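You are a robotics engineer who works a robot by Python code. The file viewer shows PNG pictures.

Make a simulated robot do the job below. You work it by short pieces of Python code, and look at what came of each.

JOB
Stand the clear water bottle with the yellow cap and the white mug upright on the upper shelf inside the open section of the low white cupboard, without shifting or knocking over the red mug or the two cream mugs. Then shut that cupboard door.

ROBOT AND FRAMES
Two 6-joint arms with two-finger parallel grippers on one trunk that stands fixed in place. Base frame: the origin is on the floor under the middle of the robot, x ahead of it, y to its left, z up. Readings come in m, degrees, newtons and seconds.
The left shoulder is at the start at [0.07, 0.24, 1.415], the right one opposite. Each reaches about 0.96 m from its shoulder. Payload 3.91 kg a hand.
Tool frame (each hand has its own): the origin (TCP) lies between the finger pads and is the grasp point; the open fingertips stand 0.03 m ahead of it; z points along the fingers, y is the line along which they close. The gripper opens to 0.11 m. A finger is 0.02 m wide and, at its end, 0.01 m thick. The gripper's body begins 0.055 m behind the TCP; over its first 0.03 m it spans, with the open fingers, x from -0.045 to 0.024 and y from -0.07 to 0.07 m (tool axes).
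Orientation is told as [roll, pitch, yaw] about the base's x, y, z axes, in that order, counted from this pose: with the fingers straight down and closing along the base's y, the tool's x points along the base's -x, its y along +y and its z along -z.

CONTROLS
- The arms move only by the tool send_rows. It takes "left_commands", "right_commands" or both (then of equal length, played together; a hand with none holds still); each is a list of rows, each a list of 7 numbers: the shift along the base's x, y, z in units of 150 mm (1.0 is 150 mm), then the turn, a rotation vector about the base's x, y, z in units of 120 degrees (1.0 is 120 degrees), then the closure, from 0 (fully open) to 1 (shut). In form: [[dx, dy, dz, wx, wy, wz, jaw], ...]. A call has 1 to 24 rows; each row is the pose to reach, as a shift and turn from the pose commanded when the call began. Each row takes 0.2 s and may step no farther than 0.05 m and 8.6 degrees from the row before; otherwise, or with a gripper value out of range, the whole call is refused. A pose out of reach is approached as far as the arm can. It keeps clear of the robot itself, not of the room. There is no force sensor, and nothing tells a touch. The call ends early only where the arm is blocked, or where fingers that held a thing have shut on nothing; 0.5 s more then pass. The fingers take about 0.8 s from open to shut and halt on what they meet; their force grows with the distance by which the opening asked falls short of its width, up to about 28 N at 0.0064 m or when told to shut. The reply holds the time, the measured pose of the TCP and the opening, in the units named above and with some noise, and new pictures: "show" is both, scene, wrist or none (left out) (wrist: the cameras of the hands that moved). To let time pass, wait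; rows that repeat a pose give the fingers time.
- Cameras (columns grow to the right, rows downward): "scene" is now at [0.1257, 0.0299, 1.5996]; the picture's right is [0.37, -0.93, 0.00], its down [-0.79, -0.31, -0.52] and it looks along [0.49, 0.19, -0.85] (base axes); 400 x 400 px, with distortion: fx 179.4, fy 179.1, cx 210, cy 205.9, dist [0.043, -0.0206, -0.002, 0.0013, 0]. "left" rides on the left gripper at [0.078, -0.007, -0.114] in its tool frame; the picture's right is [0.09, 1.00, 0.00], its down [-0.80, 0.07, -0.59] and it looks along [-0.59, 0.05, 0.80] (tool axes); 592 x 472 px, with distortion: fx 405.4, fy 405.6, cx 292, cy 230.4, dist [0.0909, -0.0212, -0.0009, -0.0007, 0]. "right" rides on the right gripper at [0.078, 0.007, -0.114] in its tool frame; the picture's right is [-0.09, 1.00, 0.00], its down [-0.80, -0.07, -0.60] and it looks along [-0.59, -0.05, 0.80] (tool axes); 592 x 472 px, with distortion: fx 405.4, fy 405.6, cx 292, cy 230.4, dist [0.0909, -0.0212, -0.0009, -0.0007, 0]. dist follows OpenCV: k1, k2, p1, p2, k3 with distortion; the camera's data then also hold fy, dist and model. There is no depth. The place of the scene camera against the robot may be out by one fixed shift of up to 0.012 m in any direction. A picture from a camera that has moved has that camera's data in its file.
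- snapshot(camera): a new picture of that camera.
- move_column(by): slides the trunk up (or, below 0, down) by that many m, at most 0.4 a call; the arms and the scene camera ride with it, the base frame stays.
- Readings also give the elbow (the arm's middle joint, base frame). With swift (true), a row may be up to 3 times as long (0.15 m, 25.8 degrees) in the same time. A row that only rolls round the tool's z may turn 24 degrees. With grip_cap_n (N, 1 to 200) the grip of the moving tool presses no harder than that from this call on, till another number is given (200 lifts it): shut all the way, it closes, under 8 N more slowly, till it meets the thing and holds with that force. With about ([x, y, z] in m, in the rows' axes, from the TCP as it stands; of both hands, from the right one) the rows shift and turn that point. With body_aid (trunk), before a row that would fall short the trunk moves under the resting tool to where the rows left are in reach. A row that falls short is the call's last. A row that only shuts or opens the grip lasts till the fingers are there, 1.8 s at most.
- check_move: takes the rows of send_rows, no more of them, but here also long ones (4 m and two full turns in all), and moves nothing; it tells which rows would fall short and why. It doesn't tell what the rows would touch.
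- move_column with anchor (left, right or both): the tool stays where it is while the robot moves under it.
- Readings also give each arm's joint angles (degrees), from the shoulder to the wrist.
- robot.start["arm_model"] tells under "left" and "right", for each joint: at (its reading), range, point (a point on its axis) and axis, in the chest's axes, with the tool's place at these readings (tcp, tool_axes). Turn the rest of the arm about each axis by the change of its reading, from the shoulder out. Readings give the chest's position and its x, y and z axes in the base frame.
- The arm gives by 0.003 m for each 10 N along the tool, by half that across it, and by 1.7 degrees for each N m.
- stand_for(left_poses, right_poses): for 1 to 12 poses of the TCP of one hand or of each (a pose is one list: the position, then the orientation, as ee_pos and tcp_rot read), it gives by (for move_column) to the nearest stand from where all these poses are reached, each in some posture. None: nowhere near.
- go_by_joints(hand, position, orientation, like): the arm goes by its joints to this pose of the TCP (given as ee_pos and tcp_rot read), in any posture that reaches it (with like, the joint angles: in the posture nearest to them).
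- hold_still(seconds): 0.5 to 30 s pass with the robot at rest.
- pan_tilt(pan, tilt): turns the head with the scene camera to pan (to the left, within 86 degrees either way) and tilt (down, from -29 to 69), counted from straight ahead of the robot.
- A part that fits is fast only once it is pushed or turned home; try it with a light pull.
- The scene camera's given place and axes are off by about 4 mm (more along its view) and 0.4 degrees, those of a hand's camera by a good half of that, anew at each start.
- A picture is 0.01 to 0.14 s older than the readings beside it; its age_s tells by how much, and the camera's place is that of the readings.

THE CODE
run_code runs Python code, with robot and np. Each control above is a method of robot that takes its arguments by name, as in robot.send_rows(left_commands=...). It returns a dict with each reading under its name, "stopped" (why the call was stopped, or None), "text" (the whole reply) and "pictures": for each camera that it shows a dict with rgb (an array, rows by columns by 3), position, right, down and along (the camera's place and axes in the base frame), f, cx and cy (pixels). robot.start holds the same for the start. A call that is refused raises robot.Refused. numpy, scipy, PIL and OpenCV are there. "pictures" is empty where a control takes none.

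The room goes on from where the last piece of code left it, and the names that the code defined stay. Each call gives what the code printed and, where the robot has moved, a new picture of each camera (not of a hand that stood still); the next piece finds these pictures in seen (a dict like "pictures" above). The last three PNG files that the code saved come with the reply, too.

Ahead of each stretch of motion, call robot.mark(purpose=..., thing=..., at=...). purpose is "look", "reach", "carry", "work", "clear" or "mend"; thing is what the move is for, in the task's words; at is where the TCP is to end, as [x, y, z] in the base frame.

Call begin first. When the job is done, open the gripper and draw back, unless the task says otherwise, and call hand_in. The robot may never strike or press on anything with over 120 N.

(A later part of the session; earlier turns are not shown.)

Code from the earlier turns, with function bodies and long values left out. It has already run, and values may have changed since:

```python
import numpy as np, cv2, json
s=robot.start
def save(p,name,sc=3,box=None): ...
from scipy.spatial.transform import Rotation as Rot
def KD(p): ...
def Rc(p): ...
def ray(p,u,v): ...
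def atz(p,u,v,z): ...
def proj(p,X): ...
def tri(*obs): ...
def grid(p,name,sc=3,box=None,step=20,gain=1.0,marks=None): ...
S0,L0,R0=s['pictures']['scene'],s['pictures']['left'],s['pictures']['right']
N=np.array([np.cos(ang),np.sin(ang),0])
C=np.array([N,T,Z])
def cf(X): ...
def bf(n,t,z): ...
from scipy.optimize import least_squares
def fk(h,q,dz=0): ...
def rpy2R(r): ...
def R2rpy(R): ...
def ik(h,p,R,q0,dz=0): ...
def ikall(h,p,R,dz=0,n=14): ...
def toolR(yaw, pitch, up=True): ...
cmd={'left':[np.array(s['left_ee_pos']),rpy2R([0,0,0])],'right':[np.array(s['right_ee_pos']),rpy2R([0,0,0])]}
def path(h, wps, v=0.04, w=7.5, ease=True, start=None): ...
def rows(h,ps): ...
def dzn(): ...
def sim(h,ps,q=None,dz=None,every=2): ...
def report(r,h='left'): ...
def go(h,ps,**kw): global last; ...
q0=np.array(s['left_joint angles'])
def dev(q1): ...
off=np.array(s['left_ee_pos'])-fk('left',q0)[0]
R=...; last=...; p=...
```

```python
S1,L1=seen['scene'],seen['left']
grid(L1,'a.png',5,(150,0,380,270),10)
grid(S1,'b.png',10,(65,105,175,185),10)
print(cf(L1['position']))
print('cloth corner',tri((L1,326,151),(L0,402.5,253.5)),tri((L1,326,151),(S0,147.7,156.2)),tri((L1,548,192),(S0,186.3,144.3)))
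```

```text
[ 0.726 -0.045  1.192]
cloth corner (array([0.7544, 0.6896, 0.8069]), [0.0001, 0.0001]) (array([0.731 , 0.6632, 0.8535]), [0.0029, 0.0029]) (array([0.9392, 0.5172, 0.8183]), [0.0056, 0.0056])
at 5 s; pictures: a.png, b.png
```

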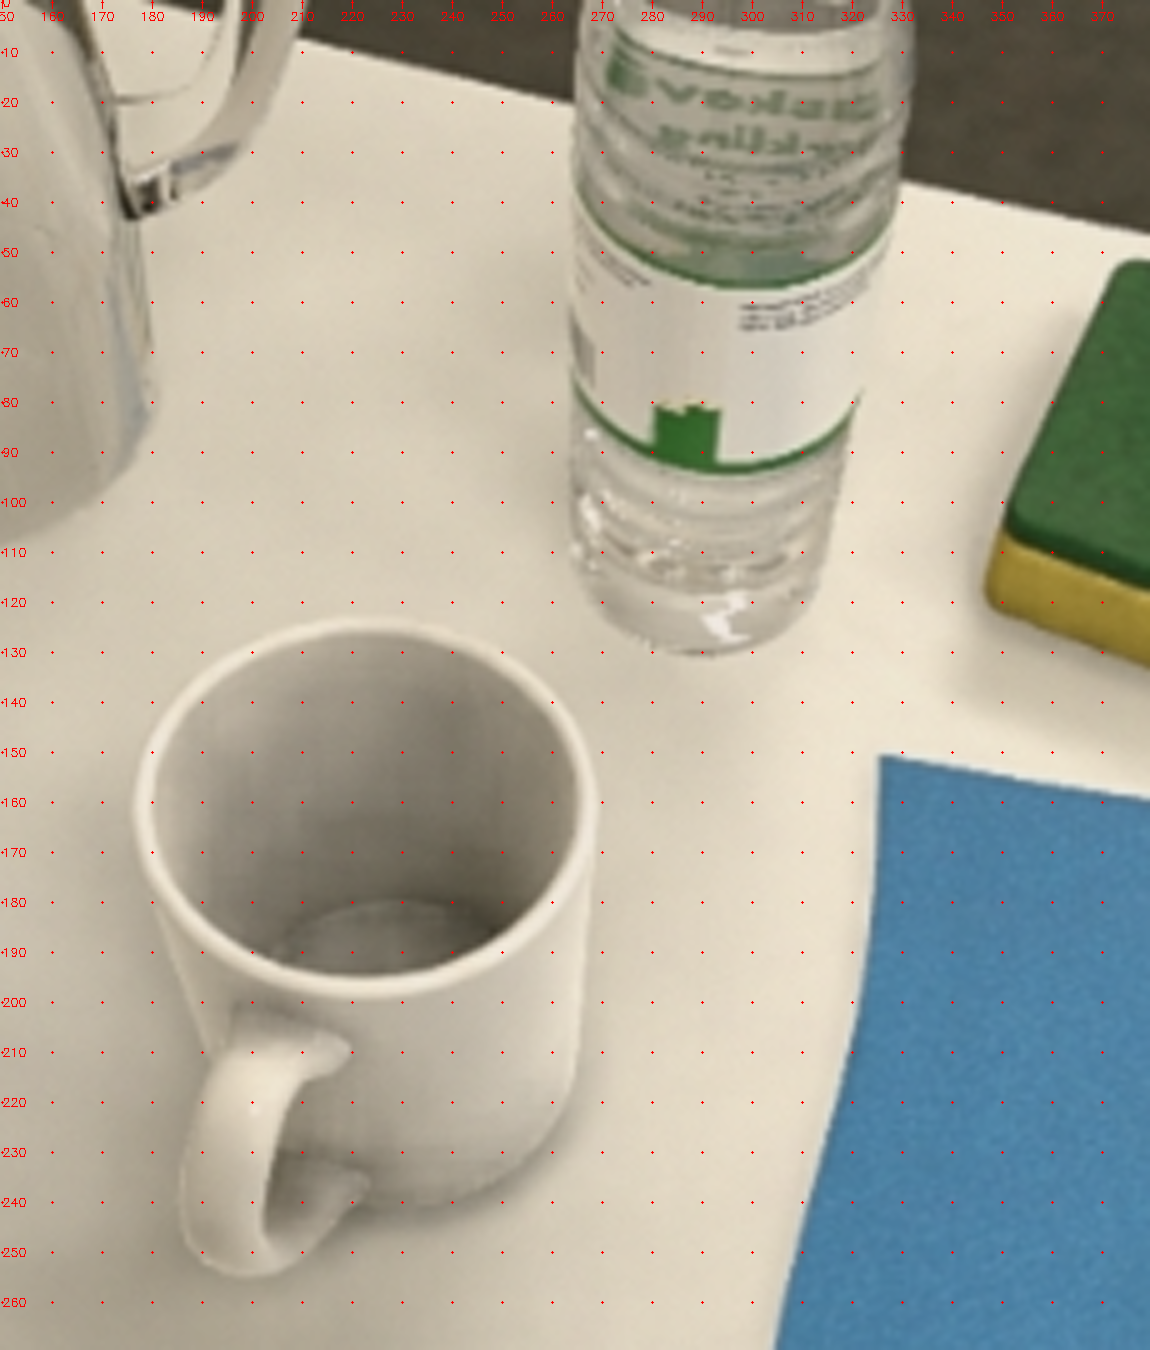

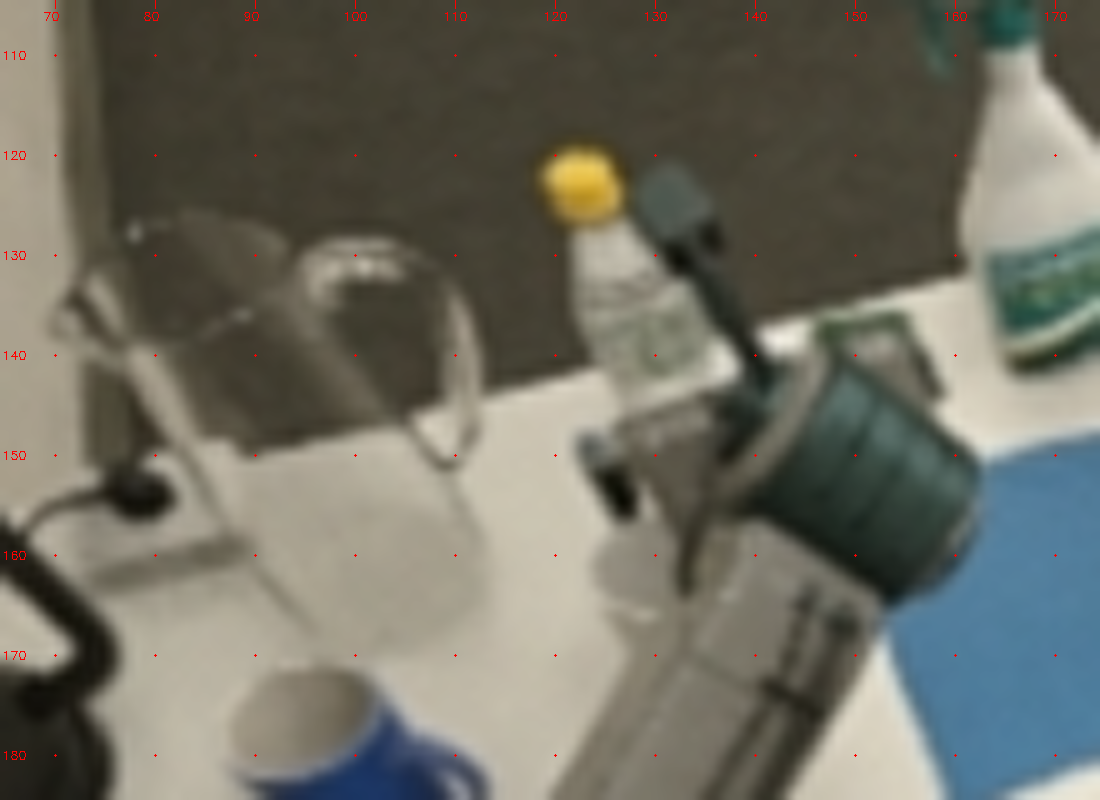

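```python
def fitc(obs,x0,fixz=None):
    def f(x):
        z=fixz if fixz is not None else x[3]
        return [np.hypot(*((C@atz(p,u,v,z))[:2]-x[:2]))-x[2] for p,u,v in obs]
    r=least_squares(f,x0 if fixz is None else x0[:3]);return r.x.round(4),np.abs(r.fun).max().round(4)
rim1=[(L1,*q) for q in [(176.5,161),(224,122.7),(269,158),(222,199),(190,135),(257,134),(256,186.5),(190,187.5)]]
rim0=[(L0,*q) for q in [(404,218),(410,196),(426,181),(413,233),(430,240),(484,197),(478,183)]]
print('rim both',fitc(rim1+rim0,[.92,.03,.04,.9]))
for z in(.80,.807,.815,.82):
    print(z,'rim',fitc(rim1,[.92,.03,.04],z+.09),'base',fitc([(L1,*q) for q in [(264.5,214),(260,226),(250,235.5),(238,241),(228,242)]],[.92,.03,.04],z+.003))
    print('   bottle base',fitc([(L1,*q) for q in [(264,110),(270,122),(280,128.5),(290,130.5),(302,127),(311,119),(315,109)]],[1.07,0,.03],z+.005), 'mug base near',cf(atz(L1,229,242,z)))
for z in(.88,.9,.92,.94):
    print(z,'label top',fitc([(L1,*q) for q in [(265,37),(272,46),(285,54),(300,57.5),(315,54),(327,45)]],[1.07,0,.03],z))
for z in (1.0,1.02,1.04): print('cap',cf(atz(S1,122.3,121.8,z)))
print('handle',cf(tri((L1,212,208),(L0,425,173))[0]),cf(atz(L1,195,238,.86)))
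print('sponge',tri((L1,347,119),(L0,413,281)))
print('jug handle',cf(atz(L1,208,5,.93)),cf(atz(S1,112,142,.95)),cf(tri((L1,178,39),(S1,109,151))[0]))
```

```text
rim both (array([0.9187, 0.033 , 0.0391, 0.8971]), np.float64(0.0011))
0.8 rim (array([0.9236, 0.035 , 0.0399]), np.float64(0.0006)) base (array([0.9199, 0.0344, 0.038 ]), np.float64(0.0002))
   bottle base (array([1.0704, 0.0023, 0.031 ]), np.float64(0.0012)) mug base near [0.885 0.025 0.8  ]
0.807 rim (array([0.919 , 0.0331, 0.039 ]), np.float64(0.0006)) base (array([0.9164, 0.033 , 0.0373]), np.float64(0.0002))
   bottle base (array([1.0641, 0.0014, 0.0304]), np.float64(0.0012)) mug base near [0.882 0.023 0.807]
0.815 rim (array([0.9137, 0.031 , 0.0379]), np.float64(0.0006)) base (array([0.9124, 0.0313, 0.0365]), np.float64(0.0002))
   bottle base (array([1.057e+00, 4.000e-04, 2.980e-02]), np.float64(0.0012)) mug base near [0.879 0.022 0.815]
0.82 rim (array([0.9105, 0.0297, 0.0373]), np.float64(0.0006)) base (array([0.9099, 0.0303, 0.036 ]), np.float64(0.0002))
   bottle base (array([ 1.0526e+00, -2.0000e-04,  2.9400e-02]), np.float64(0.0012)) mug base near [0.876 0.021 0.82 ]
0.88 label top (array([1.1089, 0.0073, 0.0358]), np.float64(0.0008))
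0.9 label top (array([1.0843, 0.0039, 0.0335]), np.float64(0.0007))
0.92 label top (array([1.0597e+00, 5.0000e-04, 3.1200e-02]), np.float64(0.0007))
0.94 label top (array([ 1.0351, -0.0028,  0.0289]), np.float64(0.0006))
cap [1.123 0.002 1.   ]
cap [ 1.089e+00 -1.000e-03  1.020e+00]
cap [ 1.056 -0.003  1.04 ]
handle [0.886 0.037 0.869] [0.857 0.043 0.86 ]
sponge (array([0.8048, 0.7176, 0.8054]), [0.0006, 0.0006])
jug handle [1.054 0.084 0.93 ] [1.052 0.089 0.95 ] [1.06  0.125 0.888]
at 5 s; pictures: none, as the robot has not moved
```

```python
q=np.array(last['left_joint angles'])
for dz in(-.1,-.2,-.28): q=sim('left',[(*cmd['left'],0)],q,dz)
BOT=bf(1.064,.001,.93)
q=sim('left',[(BOT,toolR(15,22),0)],q,-.28)
for pp,y,pi in [((.66,-.2,.98),0,22),((.66,-.2,.62),-5,22),((.88,-.22,.58),-10,22),((.88,-.08,.51),-5,35)]:
    q=sim('left',[(bf(*pp),toolR(y,pi),0)],q,-.28)
robot.mark(purpose='reach',thing='clear water bottle with the yellow cap',at=BOT.tolist())
r=robot.move_column(by=-.28,anchor='left');last=r;report(r);print(r['text'])
```

```text
0 tcp [ 0.79 -0.04  1.07] q [  15.   31.  111.  -19.  -88. -128.] dq 12 e 0.000 elb [0.45 0.19 0.98] wr [ 0.62 -0.07  1.16]
0 tcp [ 0.79 -0.04  1.07] q [  25.   35.  115.  -14.  -99. -136.] dq 11 e 0.000 elb [0.5  0.17 0.92] wr [ 0.62 -0.07  1.16]
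0 tcp [ 0.79 -0.04  1.07] q [  36.   35.  115.  -13. -107. -143.] dq 11 e 0.000 elb [0.54 0.13 0.87] wr [ 0.62 -0.07  1.16]
0 tcp [1.064e+00 1.000e-03 9.300e-01] q [  48.   35.   53.  -24.  -54. -130.] dq 62 e 0.000 elb [0.57 0.1  0.92] wr [ 0.89 -0.04  1.  ]
0 tcp [ 0.66 -0.2   0.98] q [  24.   -8.  120.  -48.  -83. -158.] dq 67 e 0.000 elb [ 0.31 -0.05  0.77] wr [ 0.48 -0.2   1.05]
0 tcp [ 0.66 -0.2   0.62] q [   3.   -3.   84.  -63.  -44. -110.] dq 48 e 0.000 elb [0.24 0.07 0.73] wr [ 0.48 -0.18  0.69]
0 tcp [ 0.88 -0.22  0.58] q [ 34.  10.  31. -80. -24. -81.] dq 53 e 0.000 elb [ 0.44 -0.    0.81] wr [ 0.71 -0.19  0.65]
0 tcp [ 0.88 -0.08  0.51] q [  26.   19.   35.  -42.  -22. -107.] dq 38 e 0.000 elb [0.44 0.08 0.8 ] wr [ 0.72 -0.07  0.62]
stopped None t 10.1 tcp [ 0.79  -0.039  1.07 ] cmd [ 0.79 -0.04  1.07] roterr 0.14 open 0.1099 q [35.6, 35.4, 0.0, 116.3, -12.3, -107.8, -142.7] chest [0.004, 0.0003, 1.1353]
time_s: 10.1
left_ee_pos: [0.5824, 0.5348, 1.0705]
left_tcp_rot: [0.2, 61.9, -124.4]
left_opening: 0.1099
left_joint angles: [35.6, 35.4, 0.0, 116.3, -12.3, -107.8, -142.7]
left_elbow: [0.2816, 0.4776, 0.8764]
right_ee_pos: [0.7239, -0.2379, 0.8237]
right_tcp_rot: [-0.2, 0.0, -0.1]
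right_opening: 0.1101
right_joint angles: [48.1, -0.1, 0.0, 67.7, -0.1, -115.6, 0.0]
right_elbow: [0.3889, -0.2399, 0.8741]
trunk travel left (down, up): [-0.63, 0.31]
chest position: [0.004, 0.0003, 1.1353]
chest axes: [[1.0, 0.0, -0.0034], [0.0, 1.0, -0.001], [0.0034, 0.001, 1.0]]
head pan, tilt: [21.6, 58.3]
at 10 s; pictures: scene, right
```

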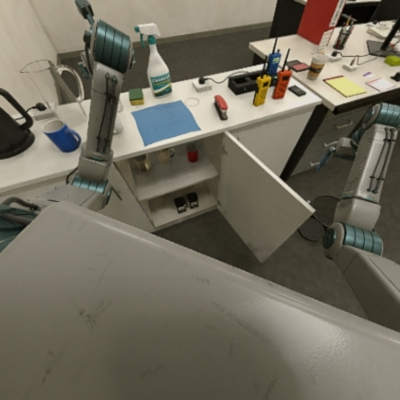

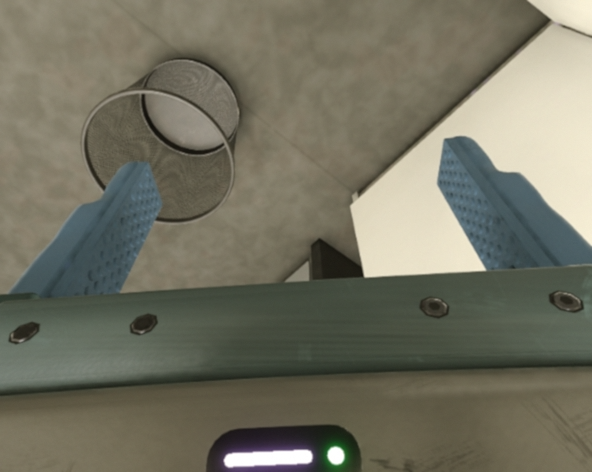

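```python
def avg(cam,n=6):
    ps=[robot.snapshot(camera=cam)['pictures'][cam] for i in range(n)]
    p=dict(ps[-1]);p['rgb']=np.mean([x['rgb'] for x in ps],0)
    for k in('position','right','down','along'): p[k]=np.mean([x[k] for x in ps],0)
    return p
S2=avg('scene');R2=seen['right']
grid(S2,'a.png',10,(105,120,235,240),10,gain=1.5)
grid(S2,'b.png',8,(200,120,340,275),10,gain=1.3)
print(cf(S2['position']))
```

```text
[ 0.108 -0.068  1.32 ]
at 10 s; pictures: a.png, b.png
```

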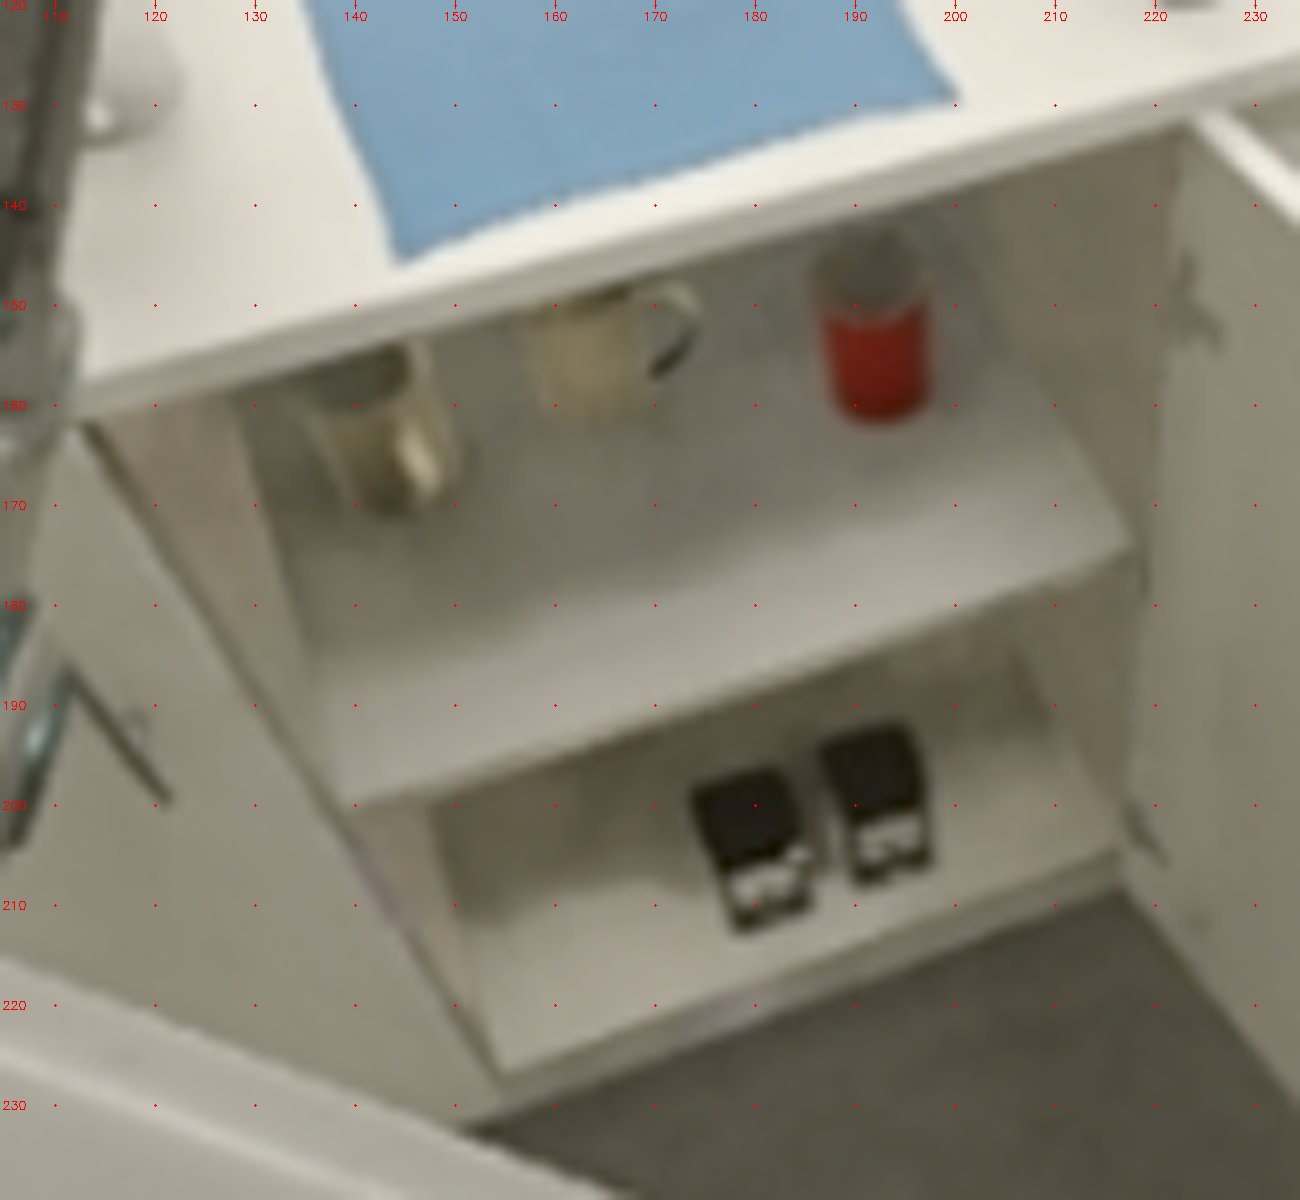

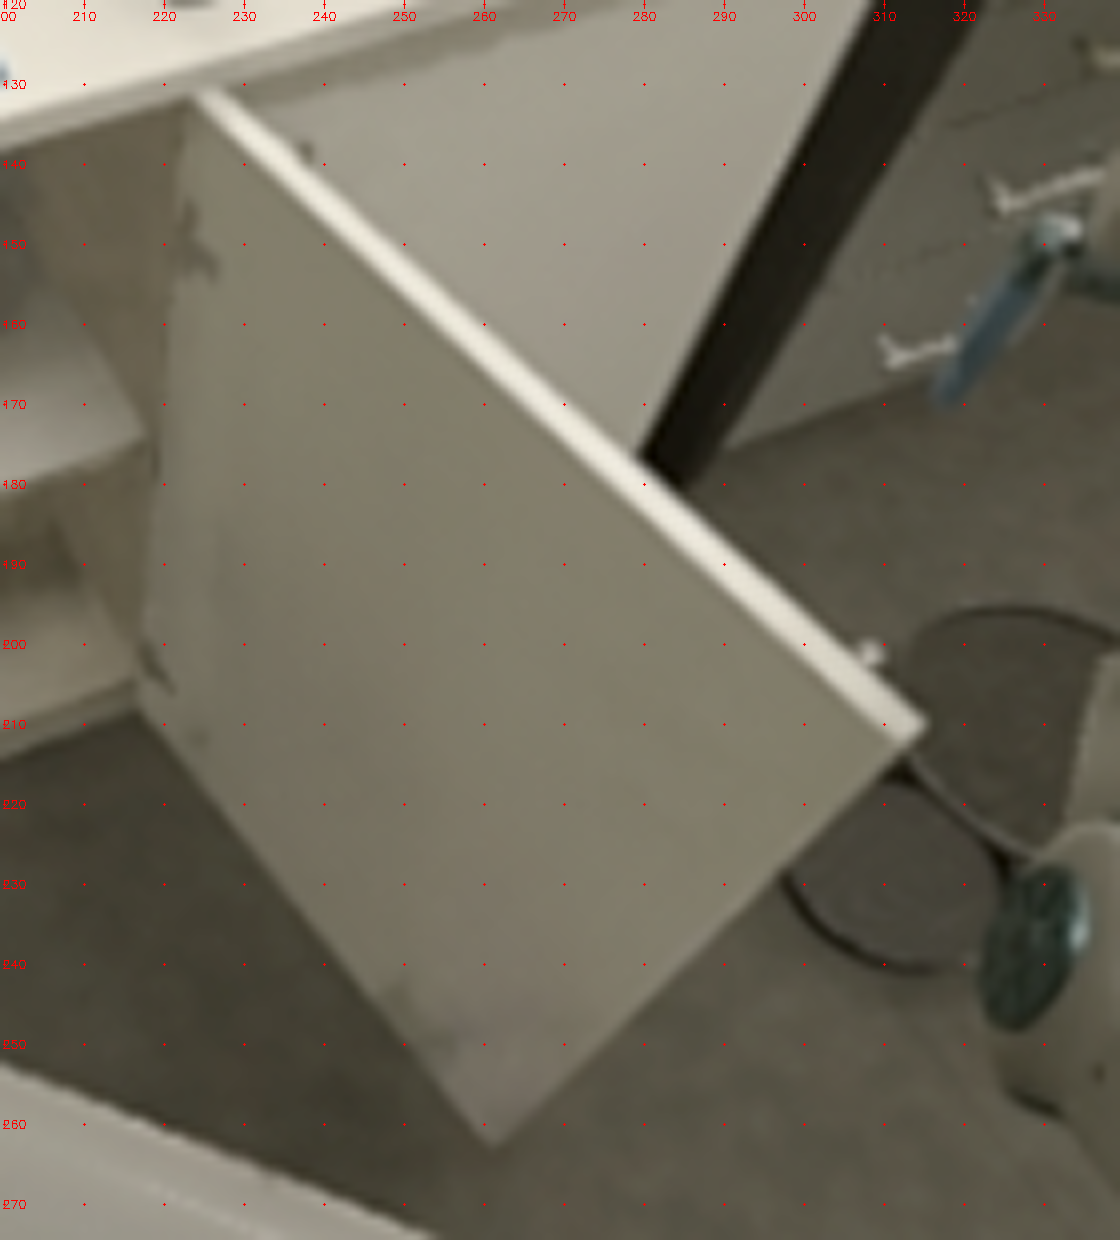

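```python
zt=.807
KP=[(atz(L0,276.5,120,zt),[(S0,160,186.7),(S2,144,146)]),
    (atz(L0,139,242.5,zt),[(S0,202.3,171.8),(S2,200.6,129.3)]),
    (atz(L1,326,151,zt),[(S0,147.7,156.2)]),
    (atz(L1,548,192,zt),[(S0,186.3,144.3)]),
    (bf(.9187,.033,.897),[(S0,130,160.5)])]
def corr(p,x):
    p=dict(p);R=Rc(p);p['position']=np.array(p['position'])+x[:3]
    R=R@Rot.from_rotvec(x[3:6]).as_matrix();p['right'],p['down'],p['along']=R.T;return p
def f(x):
    e=[]
    for X,ob in KP:
        for p,u,v in ob: e+=list((proj(corr(p,x),X)[0]-[u,v])/.4)
    return np.r_[e,x[:3]/.008,x[3:]/np.radians(.4)]
rr=least_squares(f,np.zeros(6));SX=rr.x;print(SX[:3].round(4),np.degrees(SX[3:]).round(2),rr.fun.round(1))
S0c,S2c=corr(S0,SX),corr(S2,SX)
def tc(nm,*o):
    X,e=tri(*o);print(nm,cf(X),e);return X
tc('shelf R',(S0c,216,197.5),(S2c,217.7,173.8),(L0,165,170))
tc('shelf L',(S0c,151.5,220.5),(S2c,138.7,199.5))
tc('door tip out',(S0c,285.7,240),(S2c,315.5,210))
tc('door tip bot',(S0c,254,272),(S2c,261,263))
tc('door hinge top in',(S0c,220.5,172.7),(S2c,223,131.2))
tc('red base',(S0c,195.3,187.3),(S2c,192.7,162))
def atn(p,u,v,n):
    o,d=ray(p,u,v);return o+d*(n-N@o)/(N@d)
for z in(.43,.45,.47):
    print(z,'L0',[cf(atz(L0,*q,z)) for q in [(165,170),(290,52),(345,3)]],'S2',[cf(atz(S2c,*q,z)) for q in [(217.7,173.8),(180,186.5),(138.7,199.5)]])
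for nm,q in [('red',(192.7,162)),('cream mid',(164,162)),('cream left',(145,171))]: print(nm,cf(atz(S2c,*q,.455)))
print('cream handle',cf(atz(S2c,147,166,.51)))
print('top edge',cf(atz(L0,260,113,zt)),cf(atz(S2c,160,144.6,zt)),cf(atn(S2c,160,148.5,.75)), 'left door edge',cf(atn(S2c,112.5,162,.755)))
grid(L0,'a.png',6,(140,0,400,200),10,gain=1.2)
```

```text
[-0.0017  0.0003  0.0007] [-0.48  0.24 -0.36] [-0.6  0.8 -0.5 -0.7  0.3  0.4 -0.2 -0.6 -0.9  0.3 -0.3 -0.   2.2  0.4
 -0.2  0.   0.1 -1.2  0.6 -0.9]
shelf R [ 0.792 -0.426  0.443] [0.0028, 0.0017, 0.0012]
shelf L [0.813 0.082 0.417] [0.0, 0.0]
door tip out [ 0.241 -0.519  0.79 ] [0.0014, 0.0014]
door tip bot [ 0.244 -0.544 -0.012] [0.0056, 0.0056]
door hinge top in [ 0.742 -0.415  0.788] [0.0023, 0.0023]
red base [ 0.955 -0.316  0.437] [0.0002, 0.0002]
0.43 L0 [array([ 0.794, -0.433,  0.43 ]), array([ 0.787, -0.061,  0.43 ]), array([0.79 , 0.061, 0.43 ])] S2 [array([ 0.8 , -0.43,  0.43]), array([ 0.799, -0.173,  0.43 ]), array([0.803, 0.08 , 0.43 ])]
0.45 L0 [array([ 0.79, -0.42,  0.45]), array([ 0.783, -0.058,  0.45 ]), array([0.786, 0.061, 0.45 ])] S2 [array([ 0.785, -0.422,  0.45 ]), array([ 0.783, -0.171,  0.45 ]), array([0.787, 0.077, 0.45 ])]
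0.47 L0 [array([ 0.786, -0.408,  0.47 ]), array([ 0.78 , -0.055,  0.47 ]), array([0.783, 0.062, 0.47 ])] S2 [array([ 0.769, -0.414,  0.47 ]), array([ 0.768, -0.168,  0.47 ]), array([0.772, 0.074, 0.47 ])]
red [ 0.938 -0.311  0.455]
cream mid [ 1.011 -0.139  0.455]
cream left [ 0.982 -0.007  0.455]
cream handle [ 0.961 -0.031  0.51 ]
top edge [ 0.747 -0.068  0.807] [ 0.745 -0.122  0.807] [ 0.75  -0.118  0.784] left door edge [0.755 0.08  0.777]
at 10 s; pictures: a.png
```

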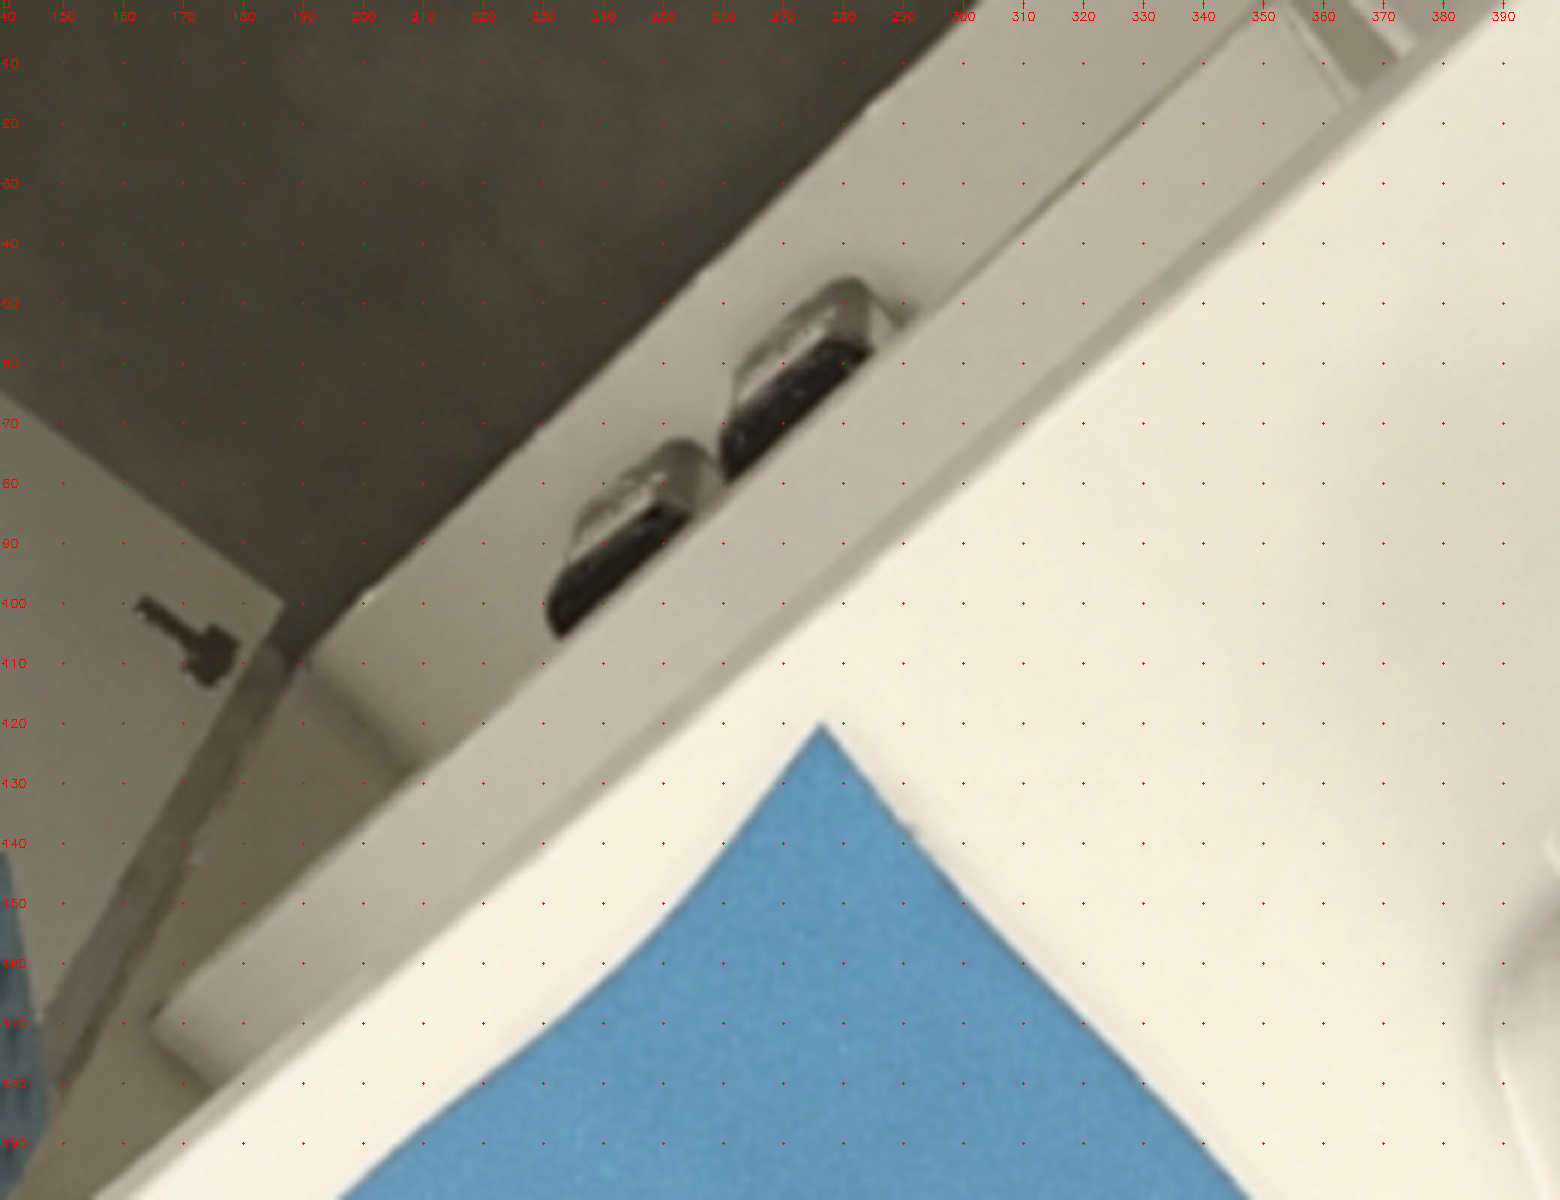

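```python
RB=toolR(13,22)
robot.mark(purpose='reach',thing='clear water bottle with the yellow cap',at=BOT.tolist())
ps=path('left',[(BOT-.08*RB[:,2],RB,.18)],v=.04)
sim('left',ps)
r=go('left',ps,show='wrist');L2=r['pictures']['left']
th=np.linspace(0,2*np.pi,40)
def circ(n,t,z,rad): return np.array([bf(n+rad*np.cos(a),t+rad*np.sin(a),z) for a in th])
grid(L2,'a.png',2.5,(0,0,592,320),marks=np.r_[proj(L2,circ(1.064,.001,.916,.0315)),proj(L2,circ(1.064,.001,.811,.030))])
```

```text
0 tcp [ 0.803 -0.038  1.063] q [  35.   36.  113.  -12. -105. -142.] dq 3 e 0.000 elb [0.54 0.14 0.87] wr [ 0.64 -0.07  1.15]
2 tcp [ 0.859 -0.032  1.032] q [  33.   37.  104.  -12.  -94. -138.] dq 6 e 0.000 elb [0.53 0.15 0.88] wr [ 0.69 -0.06  1.12]
4 tcp [ 0.923 -0.024  0.998] q [  34.   37.   92.  -14.  -81. -135.] dq 6 e 0.000 elb [0.54 0.15 0.88] wr [ 0.75 -0.06  1.08]
6 tcp [ 0.979 -0.017  0.967] q [  37.   36.   79.  -17.  -70. -133.] dq 6 e 0.000 elb [0.54 0.14 0.88] wr [ 0.81 -0.06  1.04]
7 tcp [ 0.992 -0.016  0.96 ] q [  38.   36.   75.  -18.  -68. -133.] dq 3 e 0.000 elb [0.55 0.13 0.89] wr [ 0.82 -0.06  1.03]
stopped None t 12.2 tcp [ 0.991 -0.015  0.962] cmd [ 0.992 -0.016  0.96 ] roterr 0.14 open 0.0905 q [37.8, 36.7, 0.0, 77.2, -17.2, -68.7, -133.1] chest [0.0044, 0.0005, 1.1353]
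at 12 s; pictures: scene, left, a.png
```

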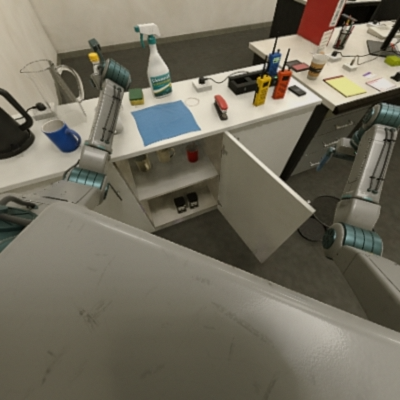

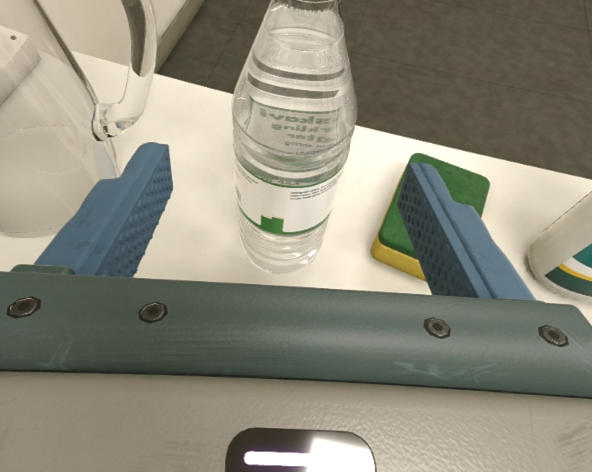

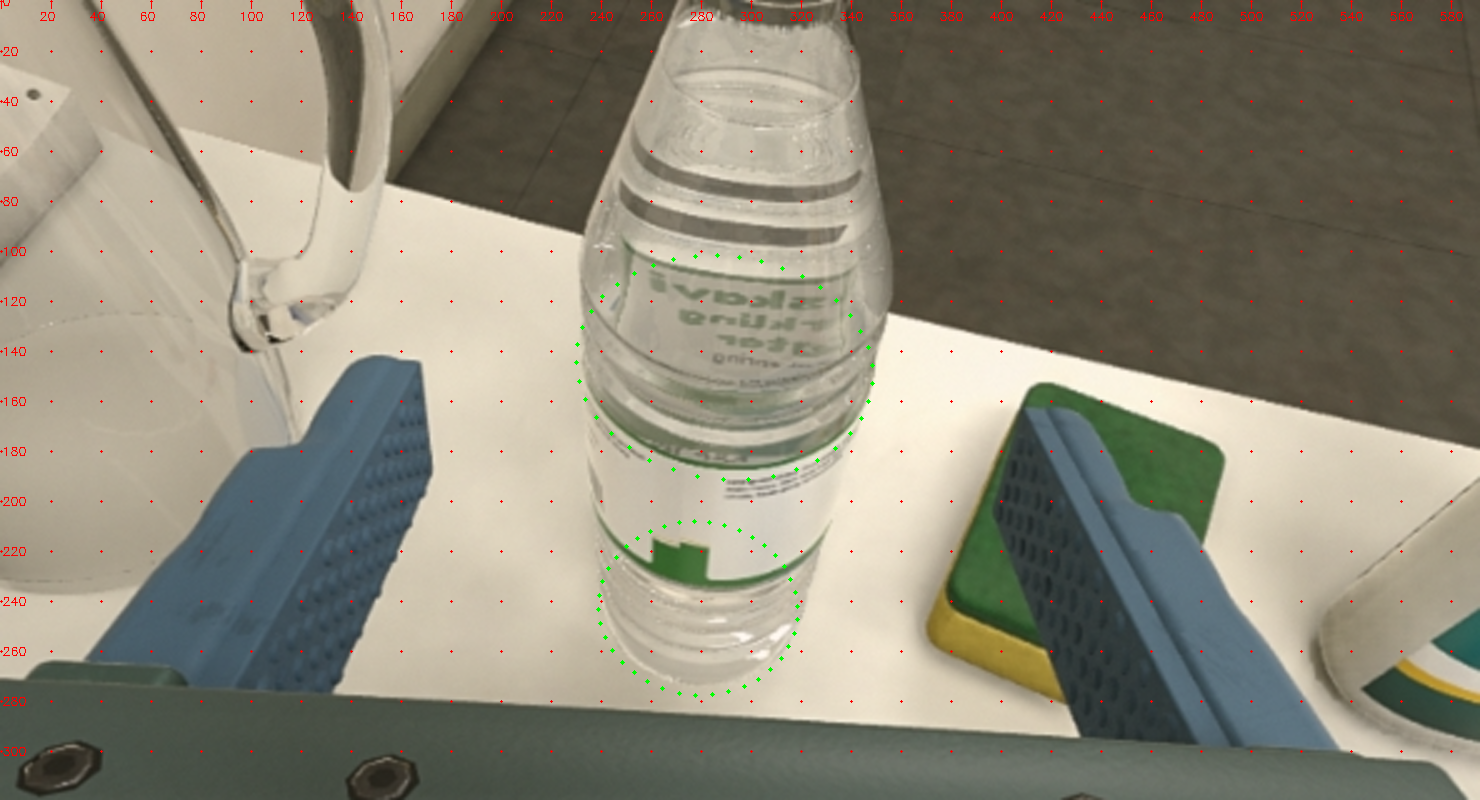

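```python
lab1=[(L1,*q) for q in [(265,37),(272,46),(285,54),(300,57.5),(315,54),(327,45)]]
lab2=[(L2,*q) for q in [(238,165),(252,177),(272,185),(296,187.5),(320,184),(340,172)]]
print(fitc(lab1+lab2,[1.064,0,.03,.916]))
tc('mark',(L1,293.5,81),(L2,283,218));tc('mark',(L1,280.5,80.5),(L2,260.5,215.5))
tc('sponge',(L1,347,119),(L2,371,255))
tc('base',(L1,290,130.5),(L2,279,273))
for z in(.93,.94,.95,.96): print(z,fitc([(L2,*q) for q in [(232,115),(245,135),(265,147),(292,153),(320,150),(345,137),(356,120)]],[1.07,0,.03],z))
tc('jug h',(L1,178,39),(L2,106,132))
print(cf(atn(L2,157,40,1.07)),cf(atn(L2,157,40,1.05)))
print('cap',cf(atn(corr(seen['scene'],SX),93,55,1.067)))
```

```text
(array([1.0691, 0.0019, 0.0327, 0.913 ]), np.float64(0.0009))
mark [ 1.041 -0.004  0.88 ] [0.0002, 0.0002]
mark [1.04  0.01  0.877] [0.0002, 0.0002]
sponge [ 1.079 -0.07   0.802] [0.0001, 0.0001]
base [ 1.044 -0.005  0.8  ] [0.0001, 0.0001]
0.93 (array([1.0775, 0.0037, 0.0329]), np.float64(0.0003))
0.94 (array([1.0663, 0.0017, 0.0307]), np.float64(0.0003))
0.95 (array([ 1.0552e+00, -3.0000e-04,  2.8400e-02]), np.float64(0.0003))
0.96 (array([ 1.0441, -0.0023,  0.0262]), np.float64(0.0003))
jug h [1.091 0.139 0.85 ] [0.0001, 0.0001]
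[1.07  0.069 0.953] [1.05  0.057 0.969]
cap [ 1.067e+00 -1.000e-03  1.015e+00]
at 12 s; pictures: none, as the robot has not moved
```

```python
BOT=bf(1.070,.0015,.918);RB=toolR(13,26)
robot.mark(purpose='reach',thing='clear water bottle with the yellow cap',at=BOT.tolist())
ps=path('left',[(BOT,RB,.18)],v=.025)+[(BOT,RB,1.0)]
r=go('left',ps,show='none',grip_cap_n=26)
```

```text
stopped None t 14.9 tcp [1.072e+00 1.000e-03 9.180e-01] cmd [1.07e+00 1.00e-03 9.18e-01] roterr 0.18 open 0.0616 q [48.5, 35.6, 0.0, 51.9, -17.9, -54.1, -134.7] chest [0.0047, 0.001, 1.1355]
at 15 s; pictures: scene, left
```

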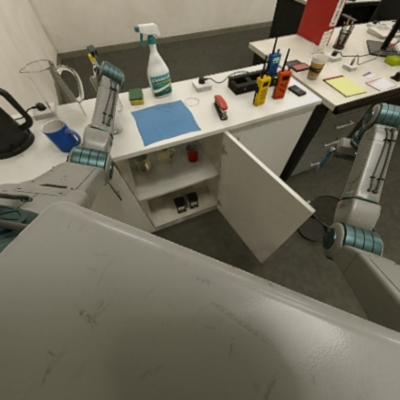

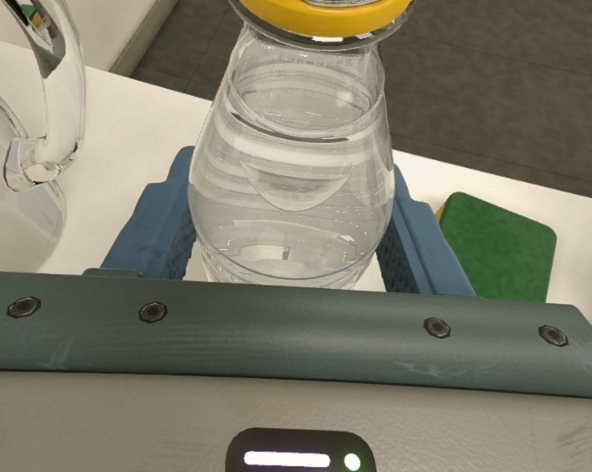

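```python
L3=seen['left']
wps=[(bf(1.062,-.008,.96),toolR(12,26),1),(bf(.93,-.11,.975),toolR(2,26),1),(bf(.715,-.17,.955),toolR(-10,26),1),(bf(.675,-.18,.87),toolR(-12,26),1),(bf(.675,-.195,.68),toolR(-12,26),1),(bf(.715,-.205,.60),toolR(-12,26),1)]
ps=path('left',wps,v=.04);print(len(ps));q=sim('left',ps)
print(robot.check_move(left_commands=rows('left',ps))['text'])
sim('left',[(bf(.875,-.22,.555),toolR(-12,26),1)],q)
```

```text
23
0 tcp [ 1.069e+00 -1.000e-03  9.330e-01] q [  50.   35.   52.  -18.  -55. -136.] dq 1 e 0.000 elb [0.58 0.1  0.94] wr [ 0.9  -0.04  1.02]
2 tcp [ 1.035 -0.034  0.968] q [  47.   35.   63.  -14.  -62. -140.] dq 8 e 0.000 elb [0.57 0.1  0.92] wr [ 0.87 -0.06  1.05]
4 tcp [ 0.976 -0.082  0.974] q [  42.   31.   77.  -14.  -69. -142.] dq 6 e 0.000 elb [0.55 0.09 0.89] wr [ 0.81 -0.1   1.06]
6 tcp [ 0.909 -0.119  0.975] q [  37.   28.   89.  -14.  -76. -144.] dq 7 e 0.000 elb [0.52 0.08 0.86] wr [ 0.74 -0.12  1.06]
8 tcp [ 0.835 -0.141  0.972] q [  32.   23.  102.  -16.  -82. -146.] dq 6 e 0.000 elb [0.49 0.08 0.83] wr [ 0.66 -0.13  1.06]
10 tcp [ 0.761 -0.159  0.964] q [  26.   17.  113.  -19.  -86. -150.] dq 5 e 0.000 elb [0.44 0.07 0.79] wr [ 0.59 -0.14  1.05]
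12 tcp [ 0.696 -0.174  0.935] q [  19.    9.  120.  -24.  -83. -154.] dq 4 e 0.000 elb [0.37 0.05 0.76] wr [ 0.53 -0.14  1.02]
14 tcp [ 0.675 -0.181  0.863] q [  11.    5.  118.  -28.  -73. -151.] dq 6 e 0.000 elb [0.31 0.07 0.74] wr [ 0.51 -0.14  0.95]
16 tcp [ 0.675 -0.187  0.786] q [   6.    3.  110.  -32.  -62. -144.] dq 5 e 0.000 elb [0.28 0.09 0.73] wr [ 0.51 -0.15  0.87]
18 tcp [ 0.675 -0.192  0.709] q [   3.    2.  100.  -38.  -51. -136.] dq 5 e 0.000 elb [0.26 0.1  0.73] wr [ 0.51 -0.16  0.79]
20 tcp [ 0.69  -0.2    0.636] q [   5.    2.   87.  -45.  -42. -125.] dq 8 e 0.000 elb [0.27 0.09 0.73] wr [ 0.52 -0.16  0.72]
22 tcp [ 0.715 -0.205  0.6  ] q [   8.    4.   77.  -49.  -38. -118.] dq 4 e 0.000 elb [0.29 0.08 0.73] wr [ 0.55 -0.17  0.68]
every row is in reach
0 tcp [ 0.875 -0.22   0.555] q [ 36.  10.  25. -80. -20. -80.] dq 52 e 0.000 elb [ 0.45 -0.01  0.82] wr [ 0.71 -0.18  0.64]
at 15 s; pictures: scene
```

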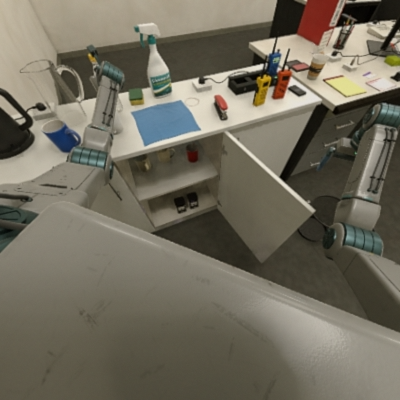

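```python
robot.mark(purpose='carry',thing='clear water bottle with the yellow cap',at=bf(.875,-.22,.559).tolist())
r=go('left',ps,show='none')
L4=avg('left',4);S4=avg('scene',4)
grid(L4,'a.png',2.5,(0,0,592,320),gain=1.3)
grid(S4,'b.png',10,(105,120,235,240),10,gain=1.5)
```

```text
stopped None t 20.2 tcp [ 0.714 -0.204  0.6  ] cmd [ 0.715 -0.205  0.6  ] roterr 0.40 open 0.0616 q [7.7, 3.3, 0.0, 78.0, -48.8, -38.3, -119.1] chest [0.0043, 0.0007, 1.1358]
at 20 s; pictures: scene, left, a.png, b.png
```

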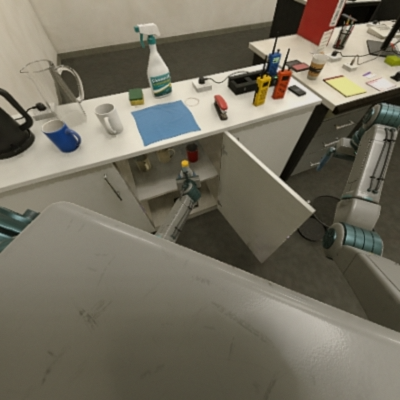

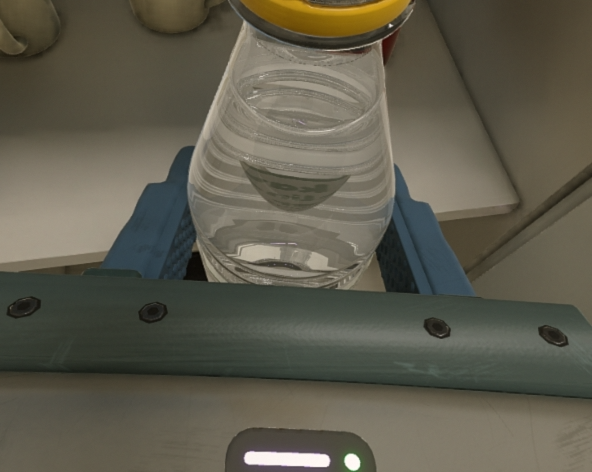

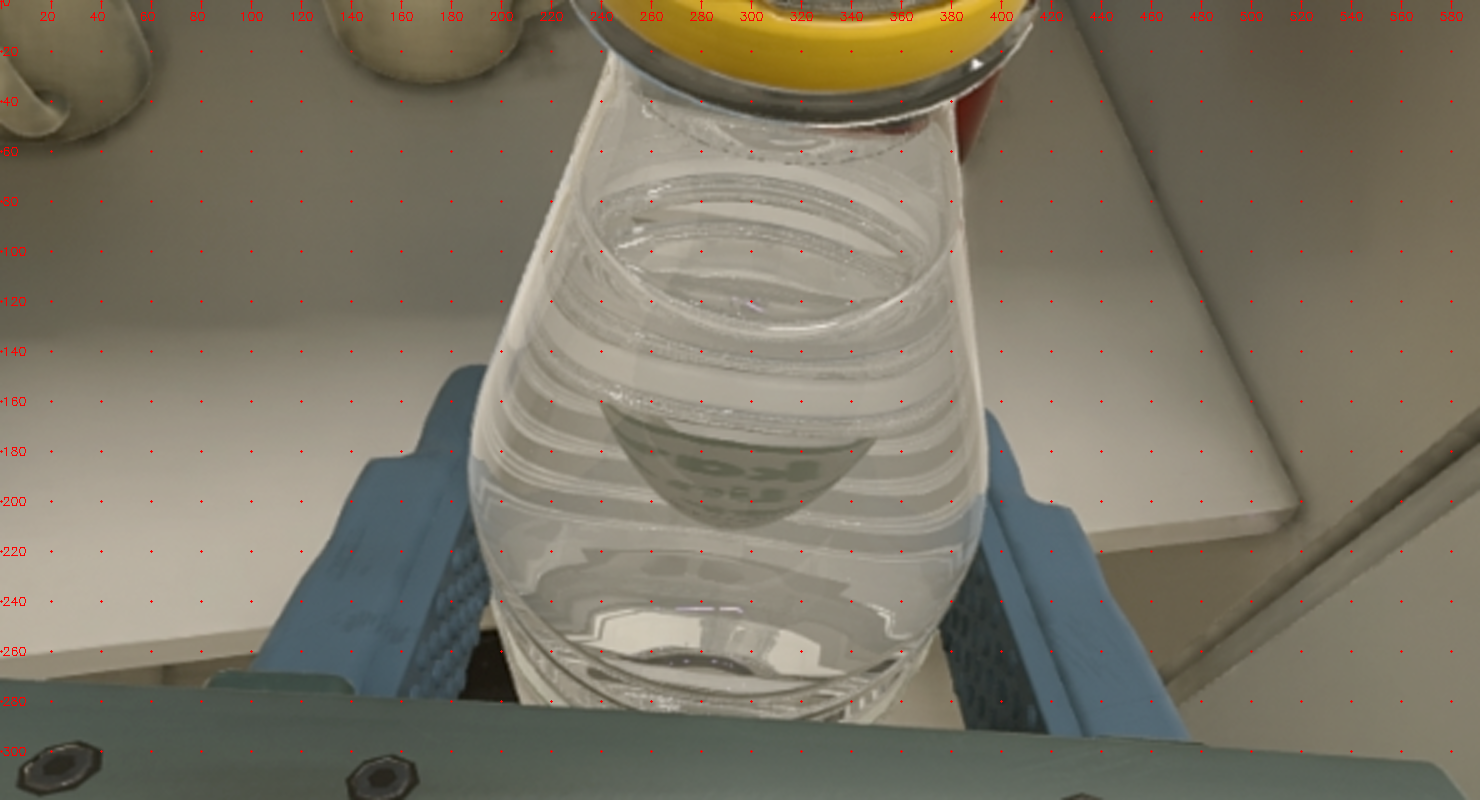

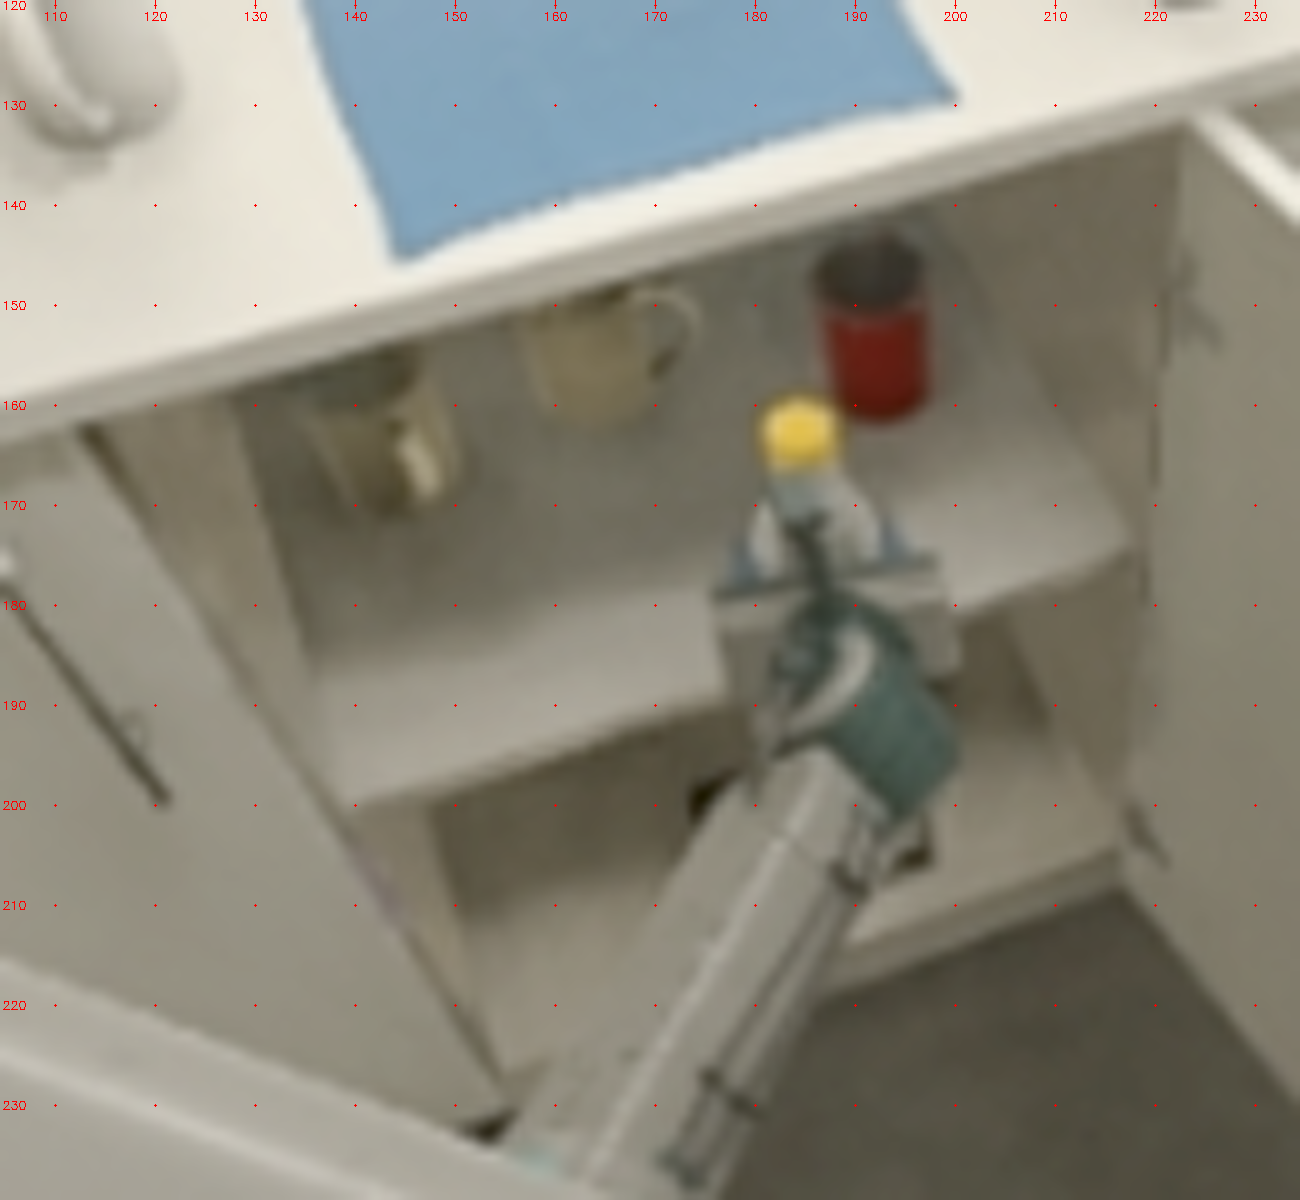

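```python
tc('shelf R',(L0,164.5,170),(L4,518,202.5))
tc('shelf R',(L0,164.5,170),(L4,518,202.5),(S2c,217.7,173.8))
tc('shelf R',(L4,518,202.5),(S2c,217.7,173.8))
for z in(.43,.44,.45): print(z,[cf(atz(L4,*q,z)) for q in [(518,202.5),(436,212),(105,250),(5,261.5),(430,5),(172,33),(30,57)]],cf(atz(S2c,164,162,z)),cf(atz(S2c,145,171,z)))
grid(L4,'a.png',8,(420,130,580,260),10,gain=1.3)
grid(L0,'b.png',16,(140,140,210,200),5,gain=1.2)
```

```text
shelf R [ 0.795 -0.434  0.425] [0.0026, 0.0026]
shelf R [ 0.792 -0.427  0.436] [0.0026, 0.0039, 0.0023]
shelf R [ 0.795 -0.427  0.433] [0.0029, 0.0029]
0.43 [array([ 0.793, -0.427,  0.43 ]), array([ 0.794, -0.354,  0.43 ]), array([ 0.794, -0.091,  0.43 ]), array([ 0.794, -0.026,  0.43 ]), array([ 1.05 , -0.432,  0.43 ]), array([ 1.026, -0.149,  0.43 ]), array([ 0.998, -0.024,  0.43 ])] [ 1.037 -0.141  0.43 ] [ 1.007 -0.005  0.43 ]
0.44 [array([ 0.788, -0.419,  0.44 ]), array([ 0.789, -0.348,  0.44 ]), array([ 0.789, -0.094,  0.44 ]), array([ 0.789, -0.032,  0.44 ]), array([ 1.036, -0.423,  0.44 ]), array([ 1.013, -0.151,  0.44 ]), array([ 0.986, -0.029,  0.44 ])] [ 1.027 -0.14   0.44 ] [ 0.997 -0.006  0.44 ]
0.45 [array([ 0.783, -0.41 ,  0.45 ]), array([ 0.784, -0.342,  0.45 ]), array([ 0.784, -0.097,  0.45 ]), array([ 0.784, -0.037,  0.45 ]), array([ 1.022, -0.415,  0.45 ]), array([ 1.   , -0.152,  0.45 ]), array([ 0.974, -0.035,  0.45 ])] [ 1.016 -0.139  0.45 ] [ 0.987 -0.006  0.45 ]
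at 20 s; pictures: a.png, b.png
```

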